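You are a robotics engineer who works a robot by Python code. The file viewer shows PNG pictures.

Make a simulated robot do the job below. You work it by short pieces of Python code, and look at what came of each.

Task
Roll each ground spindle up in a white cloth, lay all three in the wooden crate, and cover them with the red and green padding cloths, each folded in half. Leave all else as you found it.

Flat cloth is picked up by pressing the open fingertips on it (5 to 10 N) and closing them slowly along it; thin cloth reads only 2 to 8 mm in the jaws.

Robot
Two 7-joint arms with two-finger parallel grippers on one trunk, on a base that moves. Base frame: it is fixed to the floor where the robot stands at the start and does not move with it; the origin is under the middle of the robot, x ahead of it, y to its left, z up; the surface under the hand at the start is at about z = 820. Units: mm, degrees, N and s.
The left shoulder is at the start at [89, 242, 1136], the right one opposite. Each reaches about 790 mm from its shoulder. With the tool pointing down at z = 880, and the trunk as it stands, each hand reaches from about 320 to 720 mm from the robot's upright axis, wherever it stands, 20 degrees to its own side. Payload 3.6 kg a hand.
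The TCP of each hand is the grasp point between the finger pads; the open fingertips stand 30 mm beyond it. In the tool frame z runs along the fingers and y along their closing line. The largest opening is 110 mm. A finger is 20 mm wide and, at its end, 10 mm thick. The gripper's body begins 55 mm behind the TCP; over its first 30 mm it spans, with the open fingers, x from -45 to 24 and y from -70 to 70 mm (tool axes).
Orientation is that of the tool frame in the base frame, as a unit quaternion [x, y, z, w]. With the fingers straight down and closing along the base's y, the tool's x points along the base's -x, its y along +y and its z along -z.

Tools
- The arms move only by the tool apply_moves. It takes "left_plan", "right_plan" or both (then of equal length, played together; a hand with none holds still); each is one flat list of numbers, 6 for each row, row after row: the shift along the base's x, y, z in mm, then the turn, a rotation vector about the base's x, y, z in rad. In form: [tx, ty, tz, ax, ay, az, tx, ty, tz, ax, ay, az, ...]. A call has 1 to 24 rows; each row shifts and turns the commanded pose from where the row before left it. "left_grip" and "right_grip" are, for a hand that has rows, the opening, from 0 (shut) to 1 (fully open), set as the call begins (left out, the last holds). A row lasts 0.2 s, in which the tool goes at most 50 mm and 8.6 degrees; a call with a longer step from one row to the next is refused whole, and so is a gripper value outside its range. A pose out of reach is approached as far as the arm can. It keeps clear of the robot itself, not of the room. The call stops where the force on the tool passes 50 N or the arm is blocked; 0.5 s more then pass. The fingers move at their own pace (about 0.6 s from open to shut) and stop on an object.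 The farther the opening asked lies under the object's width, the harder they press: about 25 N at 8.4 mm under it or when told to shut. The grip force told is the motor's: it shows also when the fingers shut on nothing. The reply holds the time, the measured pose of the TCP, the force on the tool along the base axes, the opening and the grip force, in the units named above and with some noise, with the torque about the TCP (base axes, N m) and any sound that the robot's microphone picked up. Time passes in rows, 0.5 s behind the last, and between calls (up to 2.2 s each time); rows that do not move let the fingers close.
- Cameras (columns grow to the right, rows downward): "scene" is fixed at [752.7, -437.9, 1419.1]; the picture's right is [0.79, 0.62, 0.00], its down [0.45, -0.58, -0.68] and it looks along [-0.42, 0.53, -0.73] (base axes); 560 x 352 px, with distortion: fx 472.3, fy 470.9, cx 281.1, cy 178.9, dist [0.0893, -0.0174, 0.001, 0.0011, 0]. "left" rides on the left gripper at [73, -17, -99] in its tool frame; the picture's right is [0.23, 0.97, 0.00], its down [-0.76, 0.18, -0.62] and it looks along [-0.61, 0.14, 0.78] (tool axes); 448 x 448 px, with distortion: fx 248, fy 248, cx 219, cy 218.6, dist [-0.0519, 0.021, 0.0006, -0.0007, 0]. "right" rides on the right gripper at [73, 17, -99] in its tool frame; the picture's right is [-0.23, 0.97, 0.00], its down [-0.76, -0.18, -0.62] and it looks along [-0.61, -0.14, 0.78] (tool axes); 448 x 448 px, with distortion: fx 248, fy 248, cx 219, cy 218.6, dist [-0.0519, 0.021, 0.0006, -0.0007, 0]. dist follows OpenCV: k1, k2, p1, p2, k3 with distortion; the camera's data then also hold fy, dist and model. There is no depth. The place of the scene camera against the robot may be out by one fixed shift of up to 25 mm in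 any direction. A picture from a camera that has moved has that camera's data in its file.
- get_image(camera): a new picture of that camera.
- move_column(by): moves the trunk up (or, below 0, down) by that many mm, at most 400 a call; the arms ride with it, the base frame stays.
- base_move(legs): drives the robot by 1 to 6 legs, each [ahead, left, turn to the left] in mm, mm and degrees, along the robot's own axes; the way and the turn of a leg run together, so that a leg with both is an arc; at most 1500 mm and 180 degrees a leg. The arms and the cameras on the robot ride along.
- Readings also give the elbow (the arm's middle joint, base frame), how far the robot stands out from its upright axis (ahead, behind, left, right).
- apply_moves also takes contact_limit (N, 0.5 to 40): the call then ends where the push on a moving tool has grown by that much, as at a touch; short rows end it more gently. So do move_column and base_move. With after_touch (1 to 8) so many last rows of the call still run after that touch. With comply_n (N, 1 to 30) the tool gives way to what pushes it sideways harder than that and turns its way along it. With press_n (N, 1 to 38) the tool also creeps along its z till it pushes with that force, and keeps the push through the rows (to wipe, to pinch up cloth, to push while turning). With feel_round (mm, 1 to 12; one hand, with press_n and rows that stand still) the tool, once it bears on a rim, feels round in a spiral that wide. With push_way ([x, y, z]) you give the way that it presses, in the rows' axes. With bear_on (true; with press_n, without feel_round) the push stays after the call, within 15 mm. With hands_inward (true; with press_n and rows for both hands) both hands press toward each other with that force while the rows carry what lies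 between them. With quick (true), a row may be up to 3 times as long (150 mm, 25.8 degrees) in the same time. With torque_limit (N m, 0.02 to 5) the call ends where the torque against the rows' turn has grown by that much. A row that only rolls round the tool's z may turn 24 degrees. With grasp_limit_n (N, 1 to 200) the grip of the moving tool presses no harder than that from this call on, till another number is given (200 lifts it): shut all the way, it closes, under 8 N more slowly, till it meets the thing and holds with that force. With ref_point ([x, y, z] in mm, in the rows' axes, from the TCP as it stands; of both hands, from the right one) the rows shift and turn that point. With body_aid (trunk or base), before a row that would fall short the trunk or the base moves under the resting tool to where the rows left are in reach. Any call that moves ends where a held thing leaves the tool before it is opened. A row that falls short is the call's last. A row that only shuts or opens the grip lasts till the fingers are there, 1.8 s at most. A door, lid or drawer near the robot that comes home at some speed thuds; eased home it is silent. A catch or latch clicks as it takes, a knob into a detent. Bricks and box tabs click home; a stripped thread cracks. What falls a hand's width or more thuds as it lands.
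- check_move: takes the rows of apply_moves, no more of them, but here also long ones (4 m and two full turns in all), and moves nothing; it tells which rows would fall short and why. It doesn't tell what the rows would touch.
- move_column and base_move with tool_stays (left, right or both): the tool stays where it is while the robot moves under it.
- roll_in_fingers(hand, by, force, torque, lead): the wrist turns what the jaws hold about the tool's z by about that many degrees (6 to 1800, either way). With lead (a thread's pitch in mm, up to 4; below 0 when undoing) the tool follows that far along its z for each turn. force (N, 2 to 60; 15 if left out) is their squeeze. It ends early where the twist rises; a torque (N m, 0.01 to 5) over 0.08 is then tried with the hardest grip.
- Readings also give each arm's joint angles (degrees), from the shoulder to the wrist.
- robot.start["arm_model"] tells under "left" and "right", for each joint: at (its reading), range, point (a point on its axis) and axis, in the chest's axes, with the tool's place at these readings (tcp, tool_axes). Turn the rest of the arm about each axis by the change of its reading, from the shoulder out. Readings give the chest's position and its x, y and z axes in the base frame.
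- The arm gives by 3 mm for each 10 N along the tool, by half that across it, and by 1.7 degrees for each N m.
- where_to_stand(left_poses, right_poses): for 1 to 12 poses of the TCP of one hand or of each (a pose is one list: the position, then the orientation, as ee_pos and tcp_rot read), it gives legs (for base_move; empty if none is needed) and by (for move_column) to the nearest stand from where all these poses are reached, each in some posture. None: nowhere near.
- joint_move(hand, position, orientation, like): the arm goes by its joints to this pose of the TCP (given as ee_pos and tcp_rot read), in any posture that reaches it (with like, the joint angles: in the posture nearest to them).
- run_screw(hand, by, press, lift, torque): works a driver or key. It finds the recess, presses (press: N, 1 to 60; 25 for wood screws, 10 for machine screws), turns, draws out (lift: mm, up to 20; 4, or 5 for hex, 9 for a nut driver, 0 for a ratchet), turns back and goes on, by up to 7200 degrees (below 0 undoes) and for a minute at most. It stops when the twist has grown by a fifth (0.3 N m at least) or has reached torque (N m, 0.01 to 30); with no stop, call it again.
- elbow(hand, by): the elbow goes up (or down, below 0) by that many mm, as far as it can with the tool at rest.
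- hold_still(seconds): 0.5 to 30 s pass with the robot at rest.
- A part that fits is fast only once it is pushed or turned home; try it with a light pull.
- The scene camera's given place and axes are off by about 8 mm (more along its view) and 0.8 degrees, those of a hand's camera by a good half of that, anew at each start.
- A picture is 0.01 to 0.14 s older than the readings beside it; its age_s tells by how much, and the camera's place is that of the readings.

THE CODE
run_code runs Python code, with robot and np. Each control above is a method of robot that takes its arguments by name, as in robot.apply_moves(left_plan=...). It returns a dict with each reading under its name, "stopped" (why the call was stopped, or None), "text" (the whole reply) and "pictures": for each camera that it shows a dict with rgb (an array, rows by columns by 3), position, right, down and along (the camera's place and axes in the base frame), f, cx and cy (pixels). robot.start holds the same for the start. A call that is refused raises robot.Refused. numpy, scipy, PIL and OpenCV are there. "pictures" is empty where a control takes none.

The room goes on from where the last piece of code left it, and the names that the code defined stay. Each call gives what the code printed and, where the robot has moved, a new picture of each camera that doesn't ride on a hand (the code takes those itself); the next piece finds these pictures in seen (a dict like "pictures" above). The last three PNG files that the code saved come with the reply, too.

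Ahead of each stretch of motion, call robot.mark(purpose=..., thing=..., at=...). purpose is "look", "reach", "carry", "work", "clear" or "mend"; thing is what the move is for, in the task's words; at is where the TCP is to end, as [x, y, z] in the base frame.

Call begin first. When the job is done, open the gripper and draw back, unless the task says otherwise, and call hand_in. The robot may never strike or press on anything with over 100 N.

Request:
begin()

```text
The code runs in /workdir/runs/start0.
time: 0.0
left_ee_pos: [458.0, 106.9, 991.8]
left_tcp_rot: [-0.004, 1.0, 0.002, -0.003]
left_wrist_force: [0.0, 0.0, 0.0]
left_wrist_torque: [0.0, 0.0, 0.0]
left_gripper_width: 110.0
left_grip_force: 0.1
left_joint angles: [107.5, 31.8, -89.1, 109.1, 133.8, -113.0, 115.1]
left_elbow: [368.0, 380.9, 1168.0]
right_ee_pos: [457.2, -238.2, 1043.4]
right_tcp_rot: [0.002, 1.0, 0.0, 0.004]
right_wrist_force: [0.0, 0.0, 0.0]
right_wrist_torque: [0.0, 0.0, 0.0]
right_gripper_width: 110.0
right_grip_force: 0.0
right_joint angles: [138.0, 49.7, -117.6, 113.3, -99.1, 99.6, -153.8]
right_elbow: [274.0, -462.9, 1258.0]
trunk travel left (down, up): [-253.0, 510.0]
robot x, y, heading: [0.5, 3.6, -0.2]
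stands out: [510.0, 270.0, 440.0, 540.0]
chest position: [70.2, -0.1, 1139.6]
chest axes: [[0.9811, 0.0, -0.1936], [0.0, 1.0, 0.0001], [0.1936, -0.0001, 0.9811]]
at 0 s; pictures: scene
```

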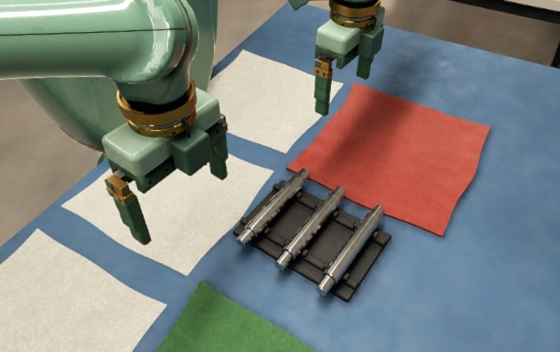

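```python
from PIL import Image
import cv2, json
print({k:v for k,v in robot.start.items() if k not in('pictures','text')})
def save(p,name,scale=2):
    im=Image.fromarray(p['rgb']); im=im.resize((im.width*scale,im.height*scale),Image.LANCZOS); im.save(name)
P0={}
for c in ['scene','left','right']:
    r=robot.get_image(camera=c)
    p=r['pictures'][c]; P0[c]=p
    print(c,{k:v for k,v in p.items() if k!='rgb'})
    save(p,c+'.png',2 if c!='scene' else 3)
```

```text
{'stopped': None, 'time': 0.0, 'left_ee_pos': [458.0, 106.9, 991.8], 'left_tcp_rot': [-0.004, 1.0, 0.002, -0.003], 'left_wrist_force': [0.0, 0.0, 0.0], 'left_wrist_torque': [0.0, 0.0, 0.0], 'left_gripper_width': 110.0, 'left_grip_force': 0.1, 'left_joint angles': [107.5, 31.8, -89.1, 109.1, 133.8, -113.0, 115.1], 'left_elbow': [368.0, 380.9, 1168.0], 'right_ee_pos': [457.2, -238.2, 1043.4], 'right_tcp_rot': [0.002, 1.0, 0.0, 0.004], 'right_wrist_force': [0.0, 0.0, 0.0], 'right_wrist_torque': [0.0, 0.0, 0.0], 'right_gripper_width': 110.0, 'right_grip_force': 0.0, 'right_joint angles': [138.0, 49.7, -117.6, 113.3, -99.1, 99.6, -153.8], 'right_elbow': [274.0, -462.9, 1258.0], 'trunk travel left (down, up)': [-253.0, 510.0], 'robot x, y, heading': [0.5, 3.6, -0.2], 'stands out': [510.0, 270.0, 440.0, 540.0], 'chest position': [70.2, -0.1, 1139.6], 'chest axes': [[0.9811, 0.0, -0.1936], [0.0, 1.0, 0.0001], [0.1936, -0.0001, 0.9811]], 'arm_model': {'left': {'at': [107.54, 31.76, -89.1, 109.13, 133.85, -113.03, 115.08], 'range': [[-66.0, 170.0], [-23.0, 147.0], [-147.0, 147.0], [2.0, 144.0], [-164.0, 164.0], [-164.0, 164.0], [-172.0, 172.0]], 'point': [[19.3, 173.7, 0.2], [19.3, 241.8, 0.2], [95.2, 291.0, 24.2], [286.7, 381.2, 85.3], [332.5, 297.6, 101.5], [372.5, 106.6, 117.2], [382.9, 106.7, 63.2]], 'axis': [[0.0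, -1.0, 0.0001], [-0.302, 0.0001, 0.9533], [-0.8106, -0.5263, -0.2568], [0.3099, -0.0135, -0.9507], [-0.2038, 0.9757, -0.0803], [-0.8678, 0.3596, 0.343], [-0.1895, -0.003, 0.9819]], 'slides': [False, False, False, False, False, False, False], 'tcp': [408.5, 107.1, -69.4], 'tool_axes': [[-0.9819, -0.0076, -0.1895], [-0.008, 1.0, 0.0016], [0.1895, 0.003, -0.9819]]}, 'right': {'at': [138.01, 49.69, -117.57, 113.35, -99.09, 99.63, -153.83], 'range': [[-66.0, 170.0], [-23.0, 147.0], [-147.0, 147.0], [2.0, 144.0], [-164.0, 164.0], [-164.0, 164.0], [-172.0, 172.0]], 'point': [[19.3, -173.6, 0.2], [19.3, -241.6, 0.2], [59.8, -313.0, 45.2], [177.4, -462.8, 155.9], [249.8, -400.2, 169.8], [359.4, -237.9, 167.2], [370.4, -238.0, 113.3]], 'axis': [[0.0, -1.0, 0.0001], [0.7436, 0.0, -0.6686], [0.4325, -0.7625, 0.4811], [-0.4232, 0.2995, 0.8551], [0.5595, 0.8287, -0.0133], [-0.2716, 0.7778, -0.5668], [0.2007, -0.0007, -0.9796]], 'slides': [False, False, False, False, False, False, False], 'tcp': [397.5, -238.1, -18.9], 'tool_axes': [[-0.9796, 0.0026, -0.2008], [0.0027, 1.0, -0.0002], [0.2007, -0.0007, -0.9796]]}}}
scene {'position': array([ 752.7, -437.9, 1419.1]), 'right': array([0.7854, 0.619 , 0.    ]), 'down': array([ 0.4547, -0.5769, -0.6785]), 'along': array([-0.42  ,  0.5329, -0.7346]), 'f': 472.3, 'cx': 281.1, 'cy': 178.9, 'fy': 470.9, 'dist': array([ 0.0893, -0.0174,  0.001 ,  0.0011,  0.    ]), 'model': 'radial', 'age_s': 0.075}
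left {'position': array([ 384.8,   89.4, 1091. ]), 'right': array([-0.2337,  0.9723,  0.0047]), 'down': array([0.7636, 0.1806, 0.6199]), 'along': array([ 0.6019,  0.1485, -0.7847]), 'f': 248.0, 'cx': 219.0, 'cy': 218.6, 'fy': 248.0, 'dist': array([-0.0519,  0.021 ,  0.0006, -0.0007,  0.    ]), 'model': 'radial', 'age_s': 0.098}
right {'position': array([ 383.2, -220.4, 1142.6]), 'right': array([0.2305, 0.973 , 0.0013]), 'down': array([ 0.7573, -0.1802,  0.6278]), 'along': array([ 0.6111, -0.1437, -0.7784]), 'f': 248.0, 'cx': 219.0, 'cy': 218.6, 'fy': 248.0, 'dist': array([-0.0519,  0.021 ,  0.0006, -0.0007,  0.    ]), 'model': 'radial', 'age_s': 0.1}
at 0 s; pictures: scene.png, left.png, right.png
```

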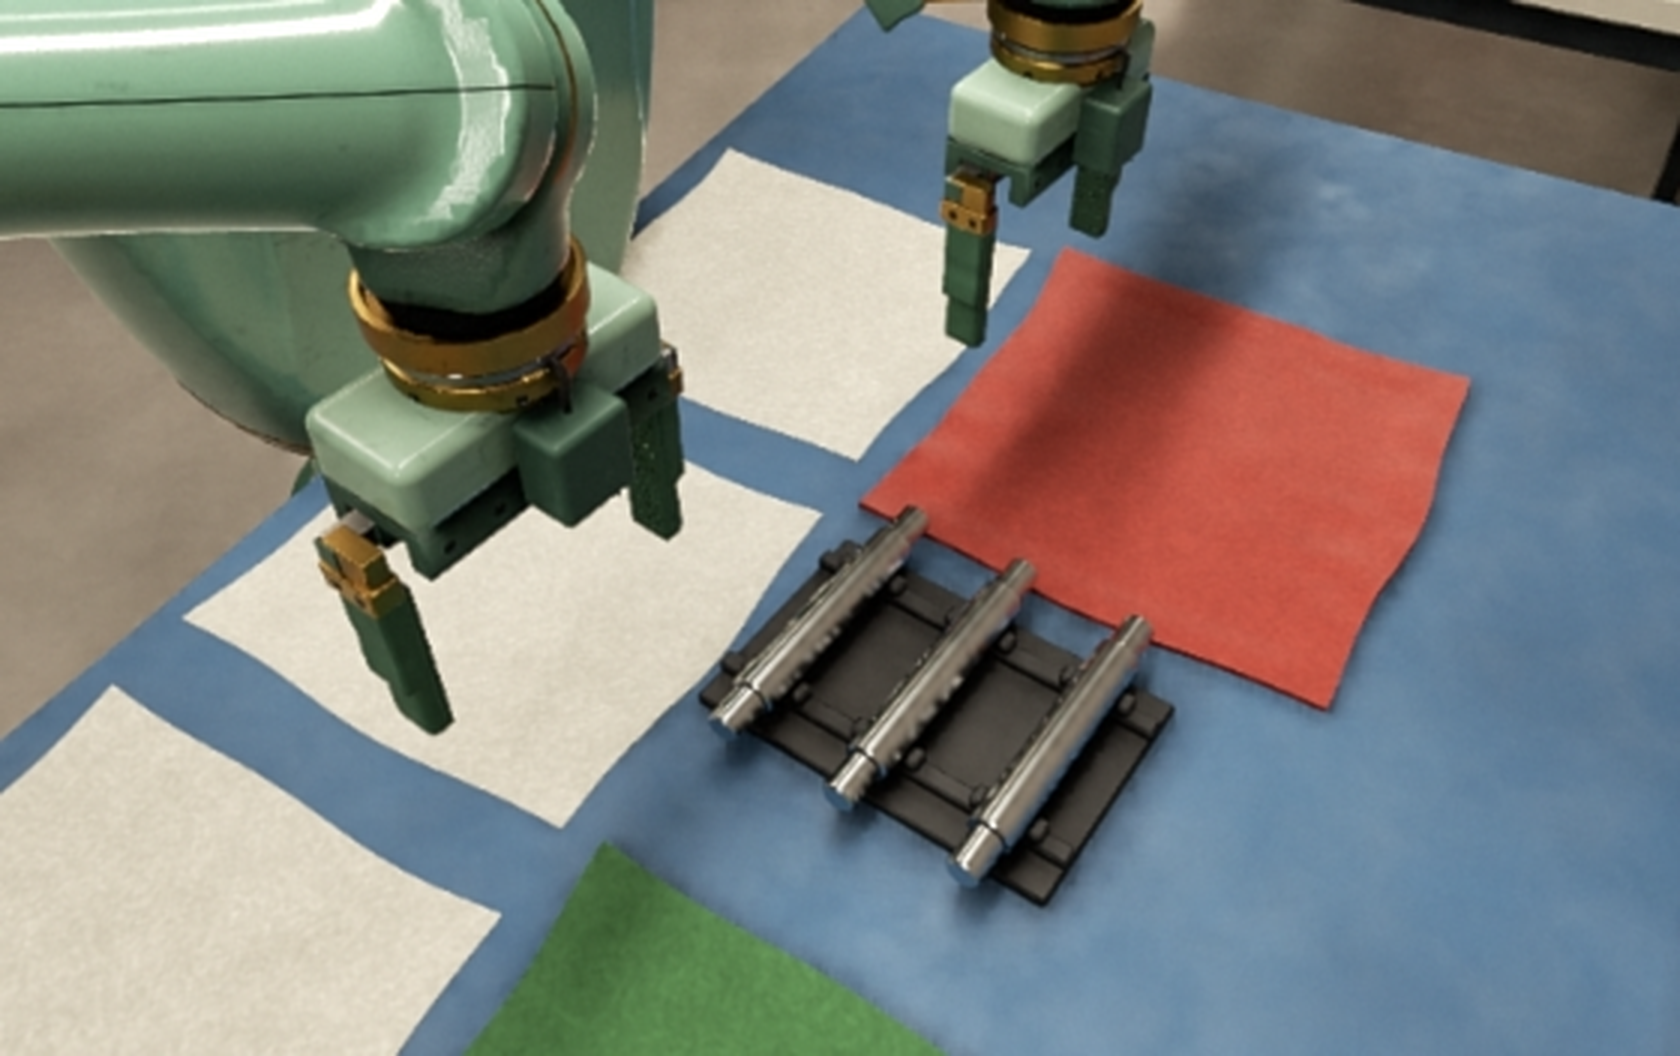

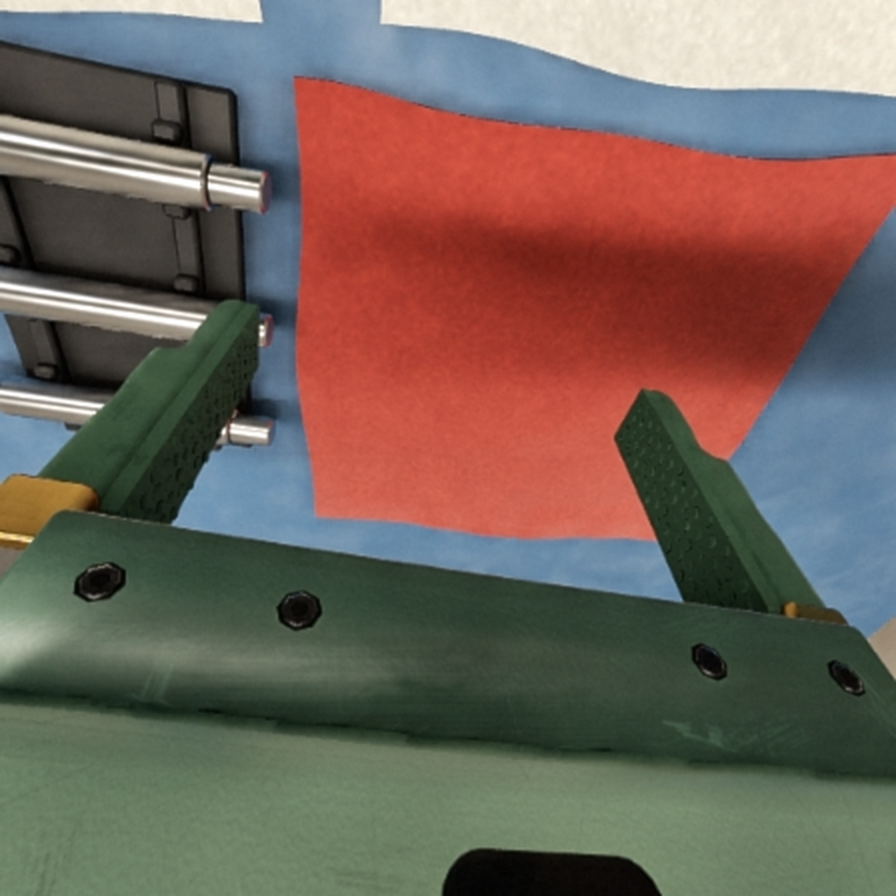

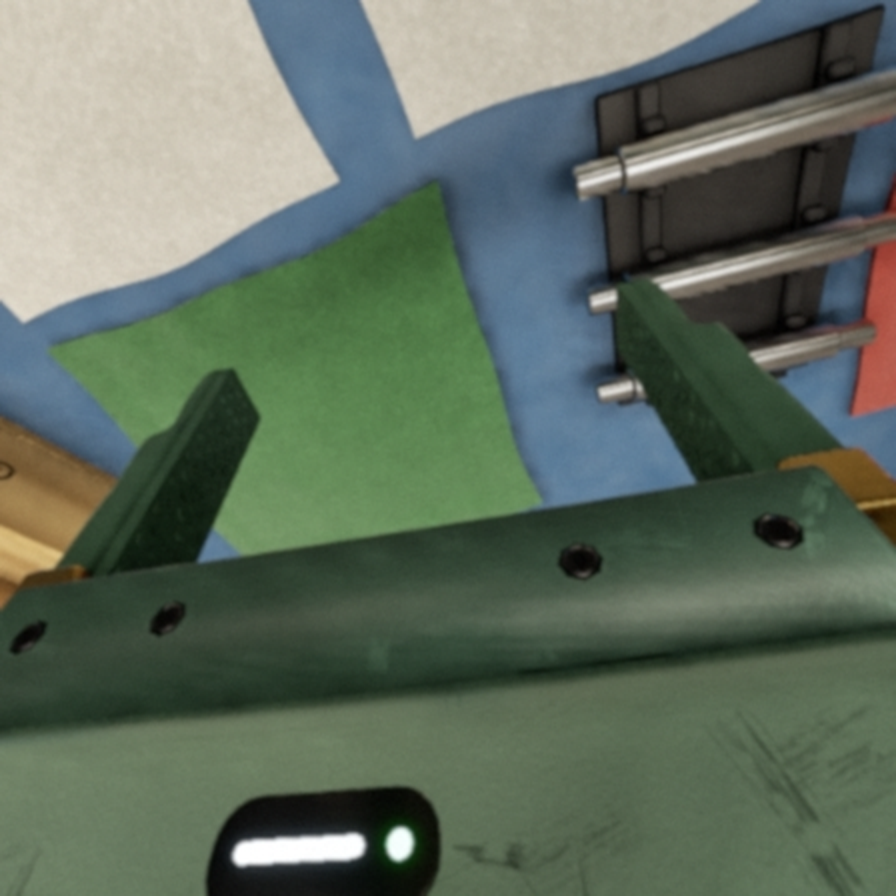

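```python
from scipy.spatial.transform import Rotation as Rot
def Kd(p):
    return np.array([[p['f'],0,p['cx']],[0,p.get('fy',p['f']),p['cy']],[0,0,1.]]), np.array(p.get('dist',np.zeros(5)),float)
def Rc(p):
    R=np.array([p['right'],p['down'],p['along']],float); 
    u,s,vt=np.linalg.svd(R); return u@vt
def proj(p,X):
    X=np.atleast_2d(np.array(X,float)); K,d=Kd(p)
    Y=(X-np.array(p['position']))@Rc(p).T
    z=Y[:,2]; zz=np.where(z>1e-3,z,1e-3)
    x=Y[:,0]/zz;y=Y[:,1]/zz; r2=x*x+y*y
    f=1+d[0]*r2+d[1]*r2**2+d[4]*r2**3
    xd=x*f+2*d[2]*x*y+d[3]*(r2+2*x*x); yd=y*f+d[2]*(r2+2*y*y)+2*d[3]*x*y
    uv=np.stack([K[0,0]*xd+K[0,2],K[1,1]*yd+K[1,2]],1)
    uv[(z<=1e-3)|(r2>2.2)]=-1000
    return uv
def ray(p,u,v):
    K,d=Kd(p); n=cv2.undistortPointsIter(np.array([[[u,v]]],float),K,d,None,None,(3,50,1e-9))[0,0]
    w=Rc(p).T@np.array([n[0],n[1],1.]); return w/np.linalg.norm(w)
def hit(p,u,v,z=820,s=1):
    if s!=1: u=(u+.5)/s-.5; v=(v+.5)/s-.5
    w=ray(p,u,v); o=np.array(p['position']); return o+w*(z-o[2])/w[2]
def tri(obs):
    A=np.zeros((3,3));b=np.zeros(3);L=[]
    for p,u,v,s in obs:
        w=ray(p,(u+.5)/s-.5,(v+.5)/s-.5);o=np.array(p['position']);M=np.eye(3)-np.outer(w,w);A+=M;b+=M@o;L.append((M,o))
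    X=np.linalg.solve(A,b); return X.round(1),[round(float(np.linalg.norm(M@(X-o))),1) for M,o in L]
def ortho(p,z=820,xr=(150,900),yr=(-900,600),res=1.0,grid=50):
    # picture: up = +x, left = +y
    xs=np.arange(xr[1],xr[0],-res); ys=np.arange(yr[1],yr[0],-res)
    Yg,Xg=np.meshgrid(ys,xs)
    uv=proj(p,np.stack([Xg.ravel(),Yg.ravel(),np.full(Xg.size,z)],1)).astype(np.float32)
    im=cv2.remap(p['rgb'],uv[:,0].reshape(Xg.shape),uv[:,1].reshape(Xg.shape),cv2.INTER_CUBIC)
    im=np.ascontiguousarray(im)
    if grid:
        ov=im.copy()
        for x in np.arange(np.ceil(xr[0]/grid)*grid,xr[1],grid):
            r=int(round((xr[1]-x)/res)); cv2.line(ov,(0,r),(im.shape[1],r),(255,255,0),1)
        for y in np.arange(np.ceil(yr[0]/grid)*grid,yr[1],grid):
            c=int(round((yr[1]-y)/res)); cv2.line(ov,(c,0),(c,im.shape[0]),(255,255,0),1)
        im=cv2.addWeighted(ov,.3,im,.7,0)
        for x in np.arange(np.ceil(xr[0]/grid)*grid,xr[1],grid):
            r=int(round((xr[1]-x)/res)); cv2.putText(im,str(int(x)),(2,r-2),0,.4,(255,0,255),1)
        for y in np.arange(np.ceil(yr[0]/grid)*grid,yr[1],grid):
            c=int(round((yr[1]-y)/res)); cv2.putText(im,str(int(y)),(c+2,12),0,.4,(255,0,255),1)
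    return im
for c in P0: Image.fromarray(ortho(P0[c])).save('o_'+c+'.png')
S,Lc,Rr=P0['scene'],P0['left'],P0['right']
print('red near right',tri([(S,861,504,3),(Lc,295,76,2)]))
print('red far right',tri([(S,1330,708,3),(Lc,315,517,2),(Rr,851,415,2)]))
print('w2 far left',tri([(S,822,513,3),(Lc,262,22,2)]))
print('w1 far right',tri([(S,857,461,3),(Lc,381,24,2)]))
print('w2 far right',tri([(S,561,828,3),(Rr,415,139,2)]))
print('w3 far left',tri([(S,500,914,3),(Rr,340,181,2)]))
print('green near left',tri([(S,607,842,3),(Rr,438,181,2)]))
print('sp1 right end',tri([(S,724,724,3),(Rr,578,182,2)]))
print('sp2 right end',tri([(S,842,795,3),(Rr,591,302,2)]))
print('sp3 right end',tri([(S,964,872,3),(Rr,600,394,2)]))
print('sp1 left end',tri([(S,916,518,3),(Lc,266,192,2)]))
print('sp2 left end',tri([(S,1023,571,3),(Lc,268,329,2)]))
print('sp3 left end',tri([(S,1139,628,3),(Lc,272,432,2),(Rr,873,333,2)]))
```

```text
red near right (array([403.4,  27.3, 818.3]), [3.8, 3.8])
red far right (array([684.6,  57.9, 824.5]), [6.1, 6.8, 4.4])
w2 far left (array([387.2,  10.8, 813.3]), [3.9, 3.9])
w1 far right (array([375.4,  60.9, 811.1]), [4.6, 4.6])
w2 far right (array([ 421.7, -240.4,  823.2]), [2.3, 2.3])
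w3 far left (array([ 432.5, -288.7,  824.1]), [2.5, 2.5])
green near left (array([ 445.5, -232.9,  825. ]), [2.1, 2.1])
sp1 right end (array([ 457.5, -159. ,  849.6]), [0.7, 0.7])
sp2 right end (array([ 528.4, -156. ,  851.5]), [0.7, 0.7])
sp3 right end (array([ 596.8, -154.5,  855.1]), [0.0, 0.0])
sp1 left end (array([448.7,  21.3, 841.5]), [5.2, 5.2])
sp2 left end (array([518. ,  24.9, 843.4]), [5.5, 5.5])
sp3 left end (array([589.2,  28.3, 847.4]), [7.8, 5.6, 4.3])
at 0 s; pictures: o_scene.png, o_left.png, o_right.png
```

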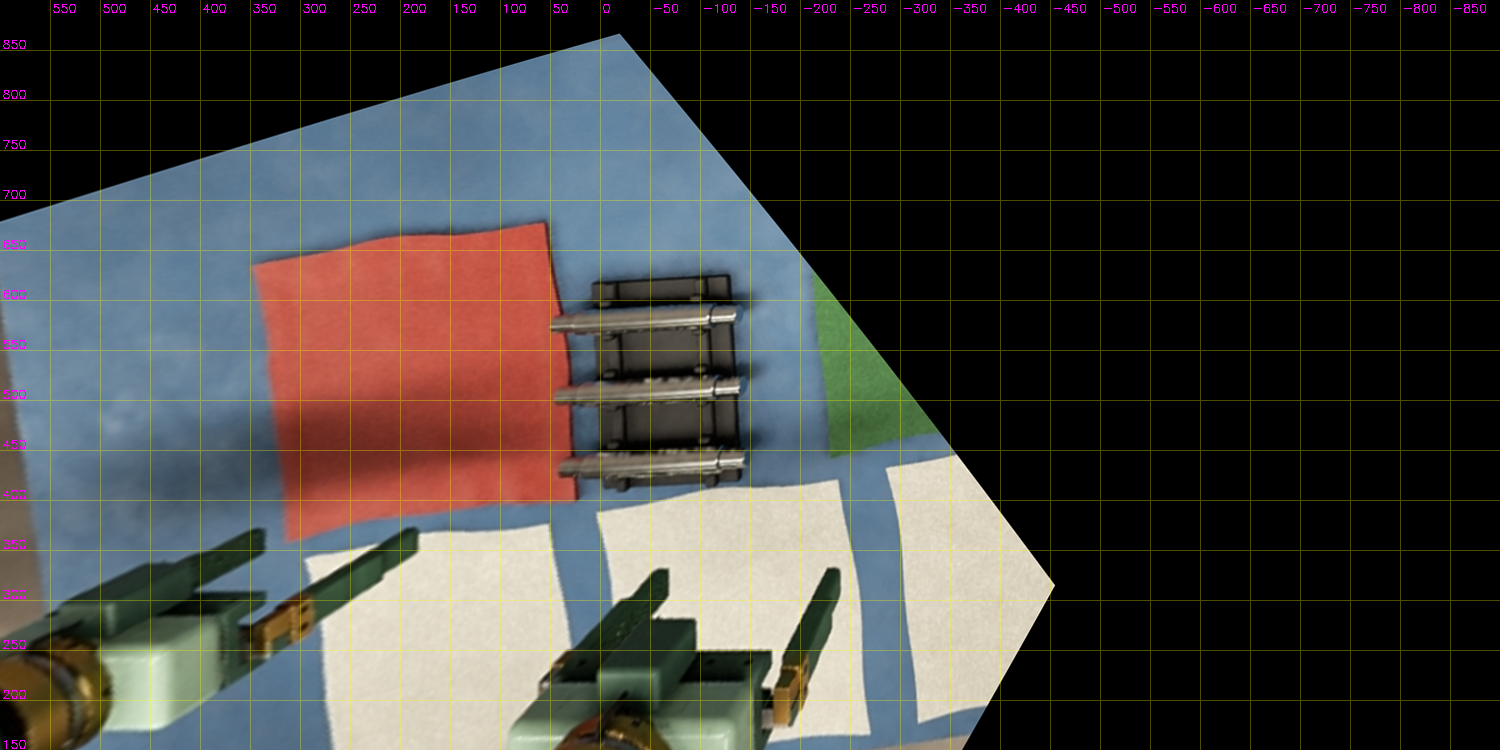

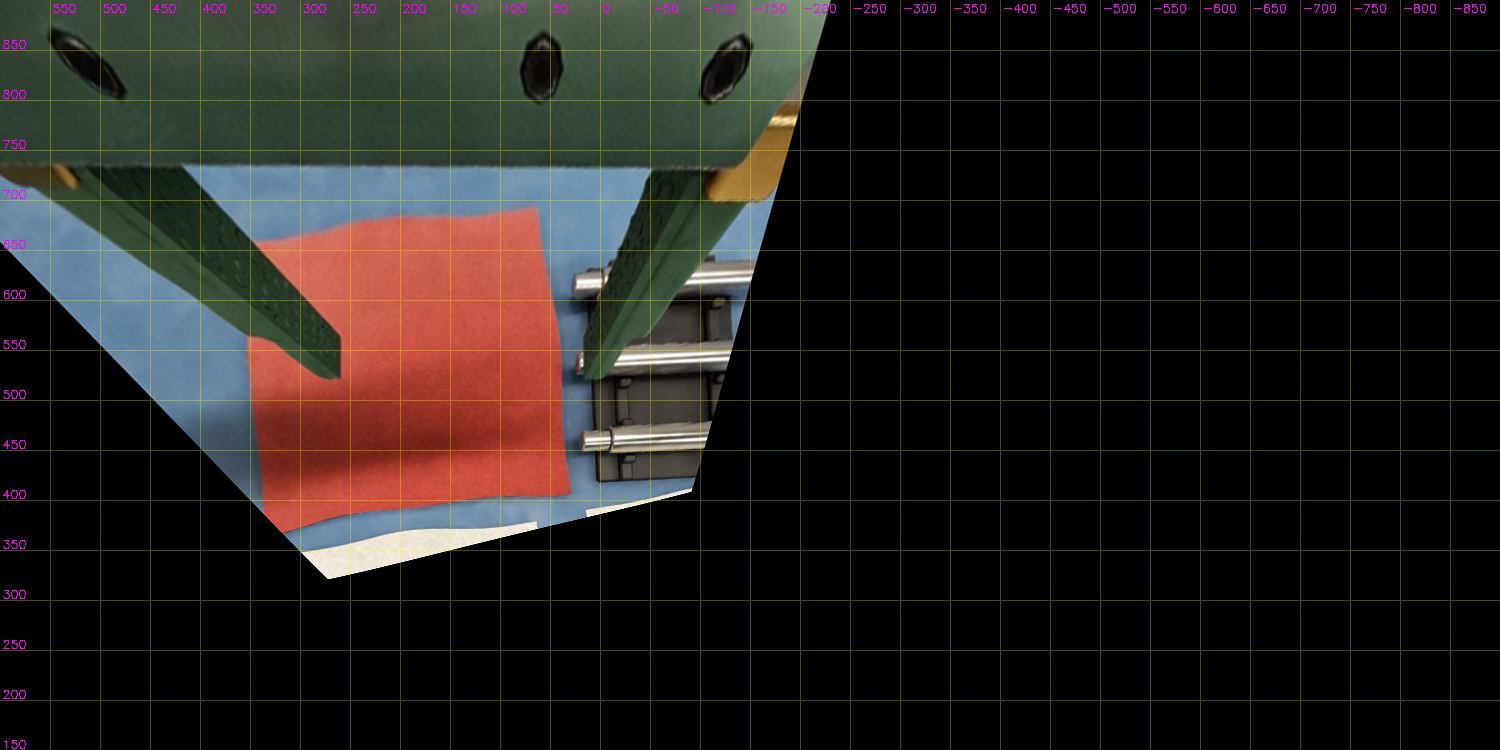

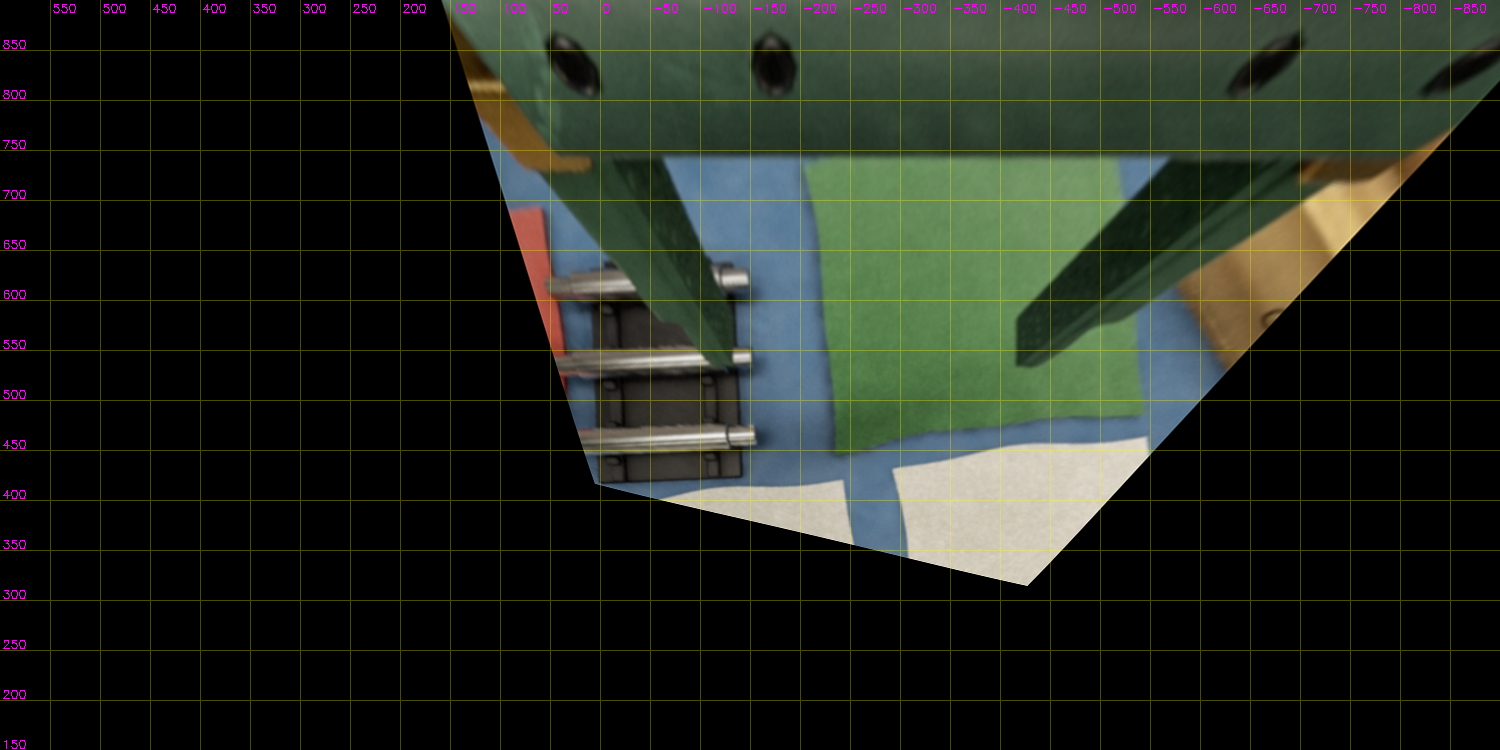

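```python
Image.fromarray(ortho(S,xr=(0,750),yr=(-500,650),res=0.75)).save('o_scene.png')
im=Image.fromarray(S['rgb']).crop((220,155,400,310)).resize((180*7,155*7),Image.BICUBIC); im.save('crop.png')
im=Image.fromarray(Rr['rgb']).crop((0,150,120,330)).resize((120*5,180*5),Image.BICUBIC); im.save('crop2.png')
for nm,uv in dict(w1nl=(729,149),w1fl=(1032,250),w1fr=(857,461),w2fl=(822,513),w2fr=(561,828),w2nr=(183,618),w3nl=(112,685),w3fl=(500,914),e1=(0,738),e2=(320,478),e3=(636,222),e4=(865,10),e5=(1680,205),rnl=(1065,247),rfl=(1470,378),rfr=(1330,708),rnr=(861,504)).items():
    print(nm,hit(S,*uv,820,3).round(0))
```

```text
w1nl [ 89. 261. 820.]
w1fl [343. 296. 820.]
w1fr [377.  51. 820.]
w2fl [388.   4. 820.]
w2fr [ 421. -237.  820.]
w2nr [ 167. -270.  820.]
w3nl [ 178. -318.  820.]
w3fl [ 432. -286.  820.]
e1 [ 165. -369.  820.]
e2 [ 136. -158.  820.]
e3 [100. 148. 820.]
e4 [ 38. 497. 820.]
e5 [675. 615. 820.]
rnl [359. 313. 820.]
rfl [634. 349. 820.]
rfr [679.  57. 820.]
rnr [401.  24. 820.]
at 0 s; pictures: o_scene.png, crop.png, crop2.png
```

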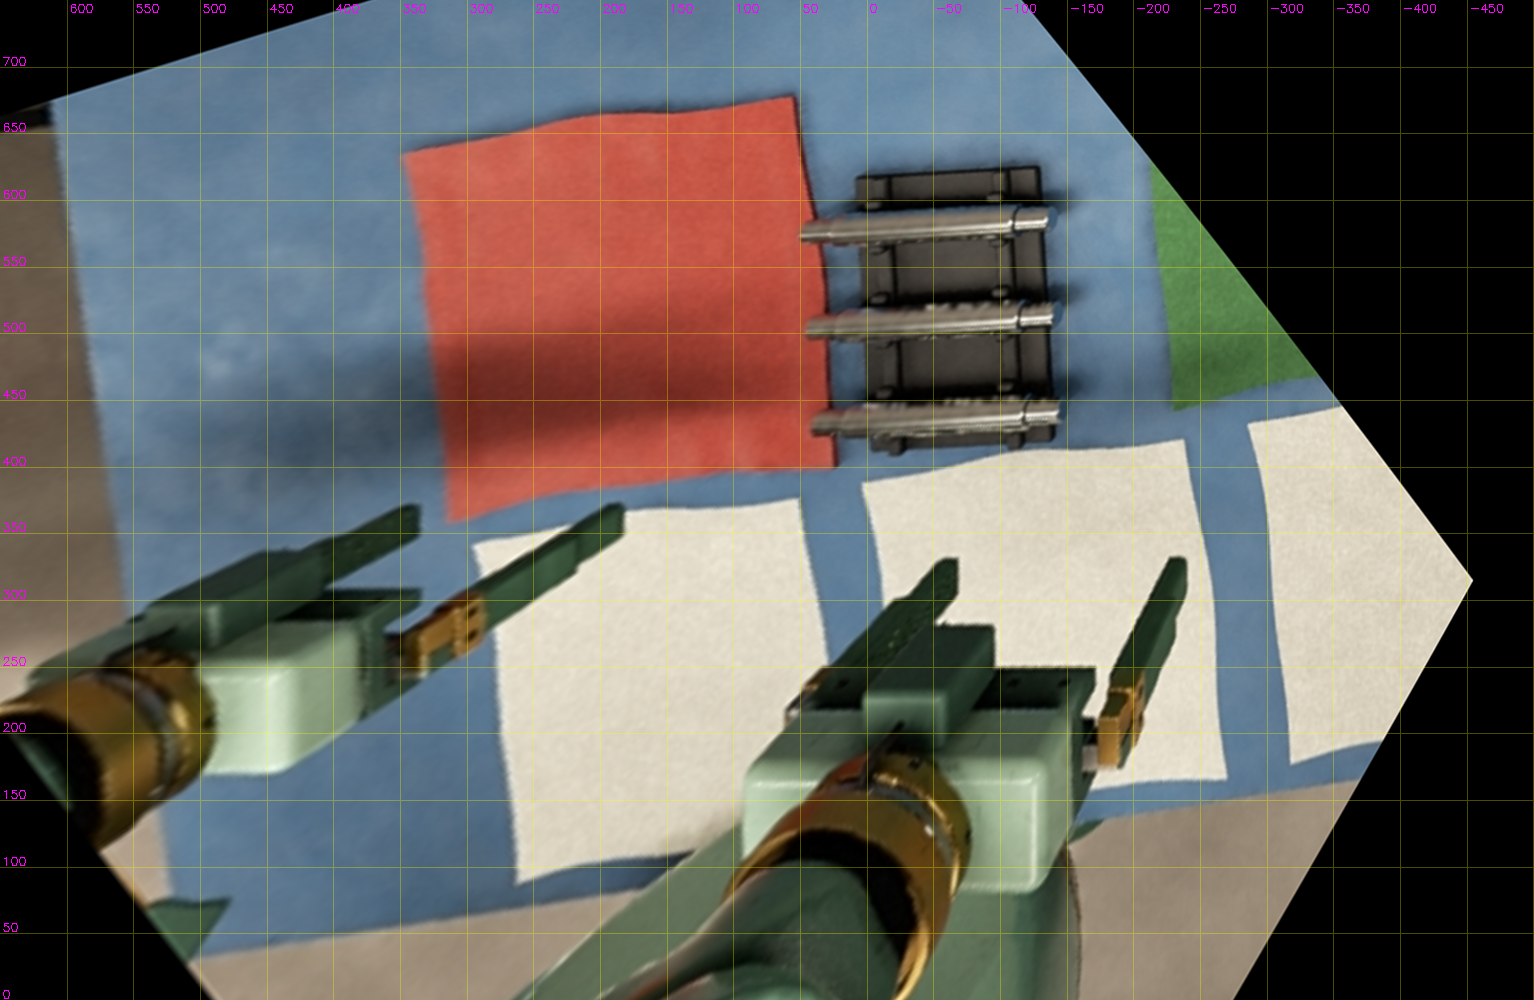

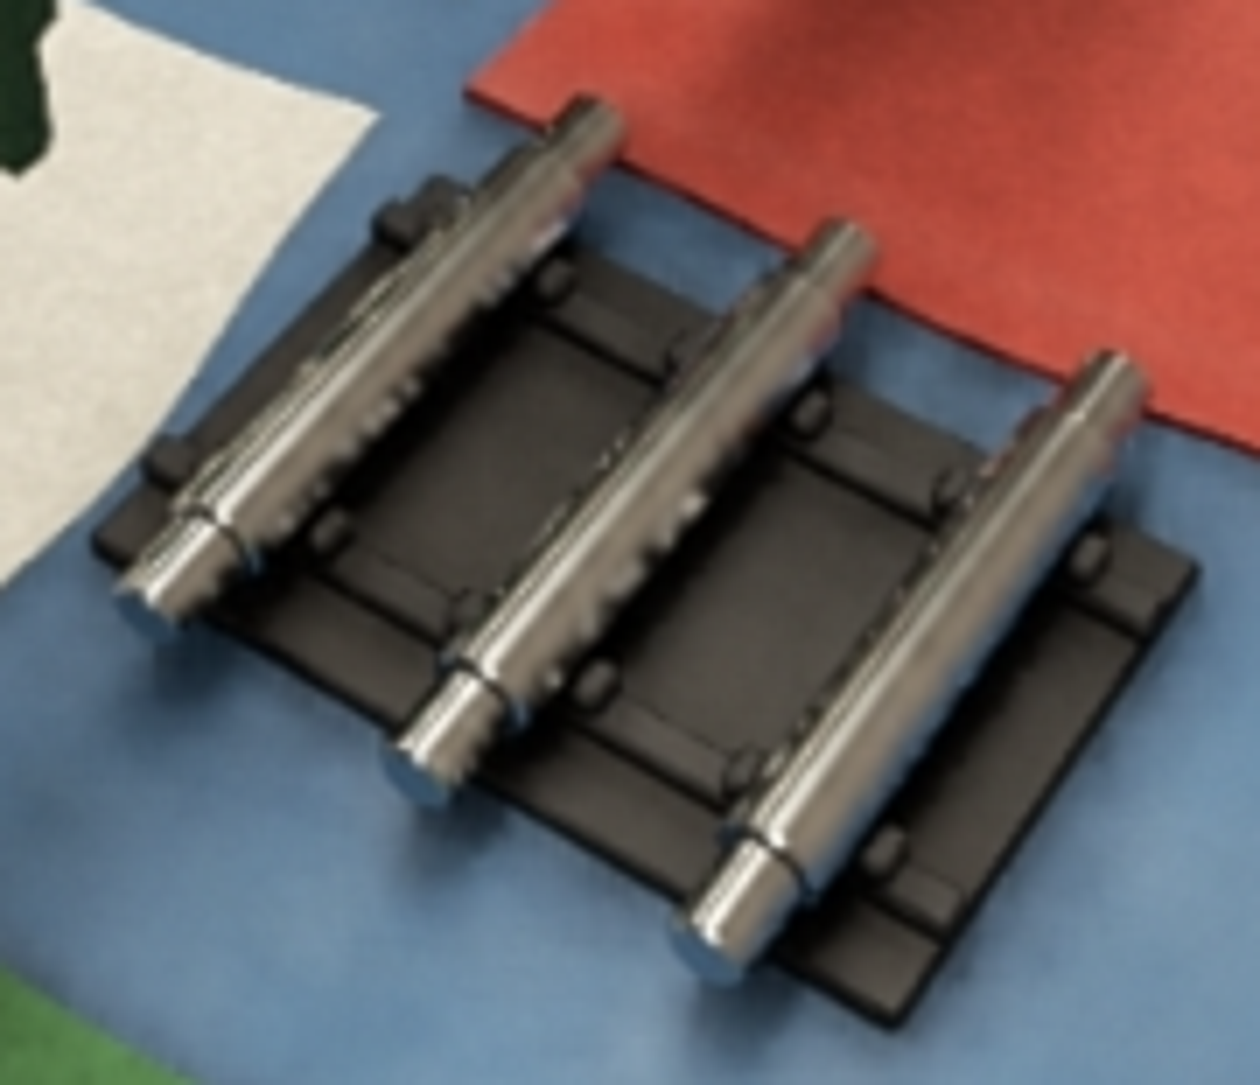

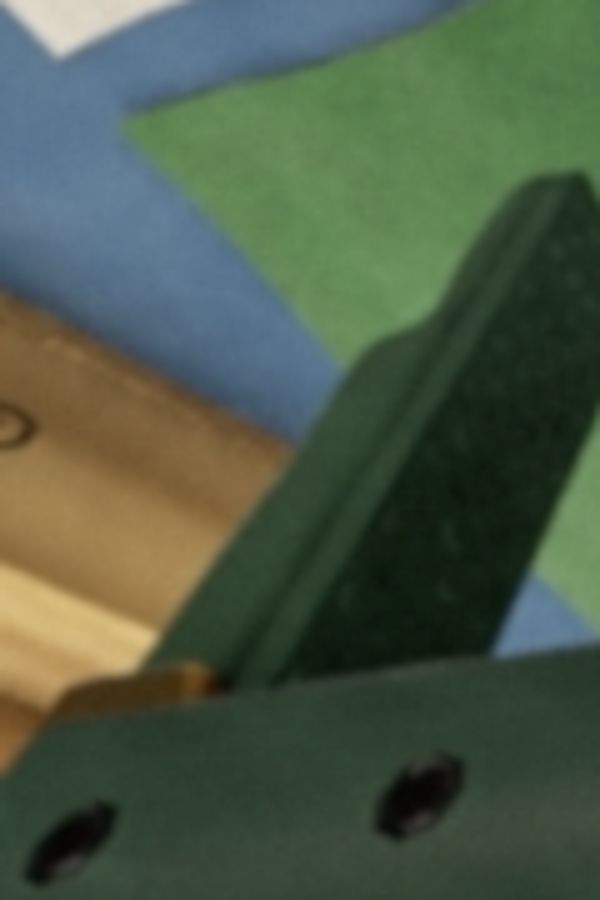

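```python
def Rdown(yaw=0,pitch=0,pitch_axis_yaw=8):
    # fingers down; yaw about base z; then pitch about the table's left axis (pitch>0: hand leans away from robot, fingers point back)
    R=Rot.from_euler('z',yaw,degrees=True)*Rot.from_quat([0,1,0,0])
    a=np.radians(pitch_axis_yaw); ax=np.array([-np.sin(a),np.cos(a),0])
    return Rot.from_rotvec(ax*np.radians(pitch))*R
def pose(p,R): return [float(v) for v in p]+[float(v) for v in R.as_quat()]
for nm,kw in dict(
  w2=dict(left_poses=[pose([150,-60,850],Rdown(8)),pose([410,-30,860],Rdown(8))],right_poses=[pose([170,-230,850],Rdown(8)),pose([420,-200,860],Rdown(8))]),
  sp1L=dict(left_poses=[pose([455,-68,872],Rdown(-88)),pose([240,-135,855],Rdown(-82))]),
  sp1R=dict(right_poses=[pose([455,-68,872],Rdown(92)),pose([240,-135,855],Rdown(98))]),
  sp3L=dict(left_poses=[pose([595,-63,872],Rdown(-88)),pose([240,-135,855],Rdown(-82))]),
  sp3R=dict(right_poses=[pose([595,-63,872],Rdown(92)),pose([240,-135,855],Rdown(98))]),
  sp3R2=dict(right_poses=[pose([595,-63,872],Rdown(-88)),pose([240,-135,855],Rdown(-82))]),
 ).items():
    r=robot.where_to_stand(**kw); print(nm,r['text'])
```

```text
w2 legs: [[-75.0, -150.0, 0.0]]
by: 100.0
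sp1L legs: [[0.0, 0.0, -15.0]]
by: 100.0
sp1R legs: []
by: 100.0
sp3L legs: [[0.0, -75.0, 0.0], [0.0, 0.0, -30.0]]
by: 100.0
sp3R legs: [[0.0, 0.0, 15.0]]
by: 100.0
sp3R2 legs: [[0.0, 0.0, 15.0]]
by: 100.0
at 0 s; pictures: scene
```

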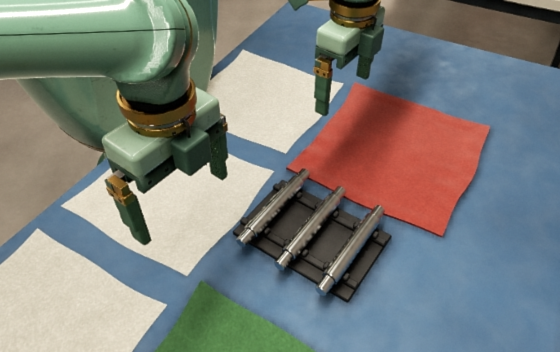

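```python
ST={k:v for k,v in robot.start.items() if k!='pictures'}
def upd(r):
    global ST
    for k,v in r.items():
        if k!='pictures': ST[k]=v
    return r
def cur(h): return np.array(ST[h+'_ee_pos'],float),Rot.from_quat(ST[h+'_tcp_rot'])
def longrows(p0,R0,wps):
    rows=[]
    for p,R in wps:
        p=np.array(p,float); rows+=list(p-p0)+list((R*R0.inv()).as_rotvec()); p0,R0=p,R
    return [float(v) for v in rows]
def chk(h,wps):
    p0,R0=cur(h)
    r=robot.check_move(**{h+'_plan':longrows(p0,R0,wps)}); return r
r=chk('left',[([450,80,900],Rdown(0)),([300,80,850],Rdown(0))]); print(r)
for x in (250,300,350,600,650,700,750):
    r=chk('left',[([450,80,900],Rdown(0)),([x,80,850],Rdown(0))]); print(x,r['text'][:400].replace('\n',' | '))
```

```text
{'stopped': None, 'text': 'every row is in reach', 'every row is in reach': '', 'pictures': {}}
250 left hand would fall short: row 2 (row 2: the arm would meet the robot's body; short by 54.0 mm and 0.0 degrees; the last pose is in reach with the trunk moved by 100.0 mm; with body_aid the robot looks for a place from which the rows are in reach)
300 every row is in reach
350 every row is in reach
600 every row is in reach
650 every row is in reach
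700 left hand would fall short: row 2 (row 2: the arm is stretched; short by 37.0 mm and 0.0 degrees; the last pose is in reach with the trunk moved by -200.0 mm; with body_aid the robot looks for a place from which the rows are in reach)
750 left hand would fall short: row 2 (row 2: the arm is stretched; short by 86.0 mm and 0.0 degrees; the last pose is in reach with the trunk moved by -200.0 mm; with body_aid the robot looks for a place from which the rows are in reach)
at 0 s; pictures: scene
```

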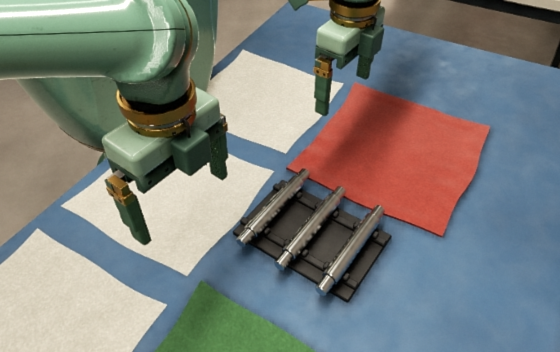

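```python
from scipy.optimize import least_squares
def tipcorners(h):
    p,R=cur(h); w=ST[h+'_gripper_width']/2; out=[]
    for sy in(-1,1):
        for yy in(w,w+10):
            for x in(-10,10): out.append(p+R.apply([x,sy*yy,30]))
    return np.array(out)
def overlay(p,pts,s=3,col=(255,0,255),im=None):
    if im is None: im=np.array(Image.fromarray(p['rgb']).resize((p['rgb'].shape[1]*s,p['rgb'].shape[0]*s),Image.BICUBIC))
    for u,v in proj(p,pts): cv2.circle(im,(int(round((u+.5)*s-.5)),int(round((v+.5)*s-.5))),2,col,-1)
    return im
im=overlay(S,np.vstack([tipcorners('left'),tipcorners('right')]),5)
Image.fromarray(im[250:1300,500:2000]).save('a.png')
Image.fromarray(overlay(Lc,tipcorners('left'),3)[300:900]).save('b.png')
Image.fromarray(overlay(Rr,tipcorners('right'),3)[300:900]).save('c.png')
```

```text
at 0 s; pictures: a.png, b.png, c.png
```

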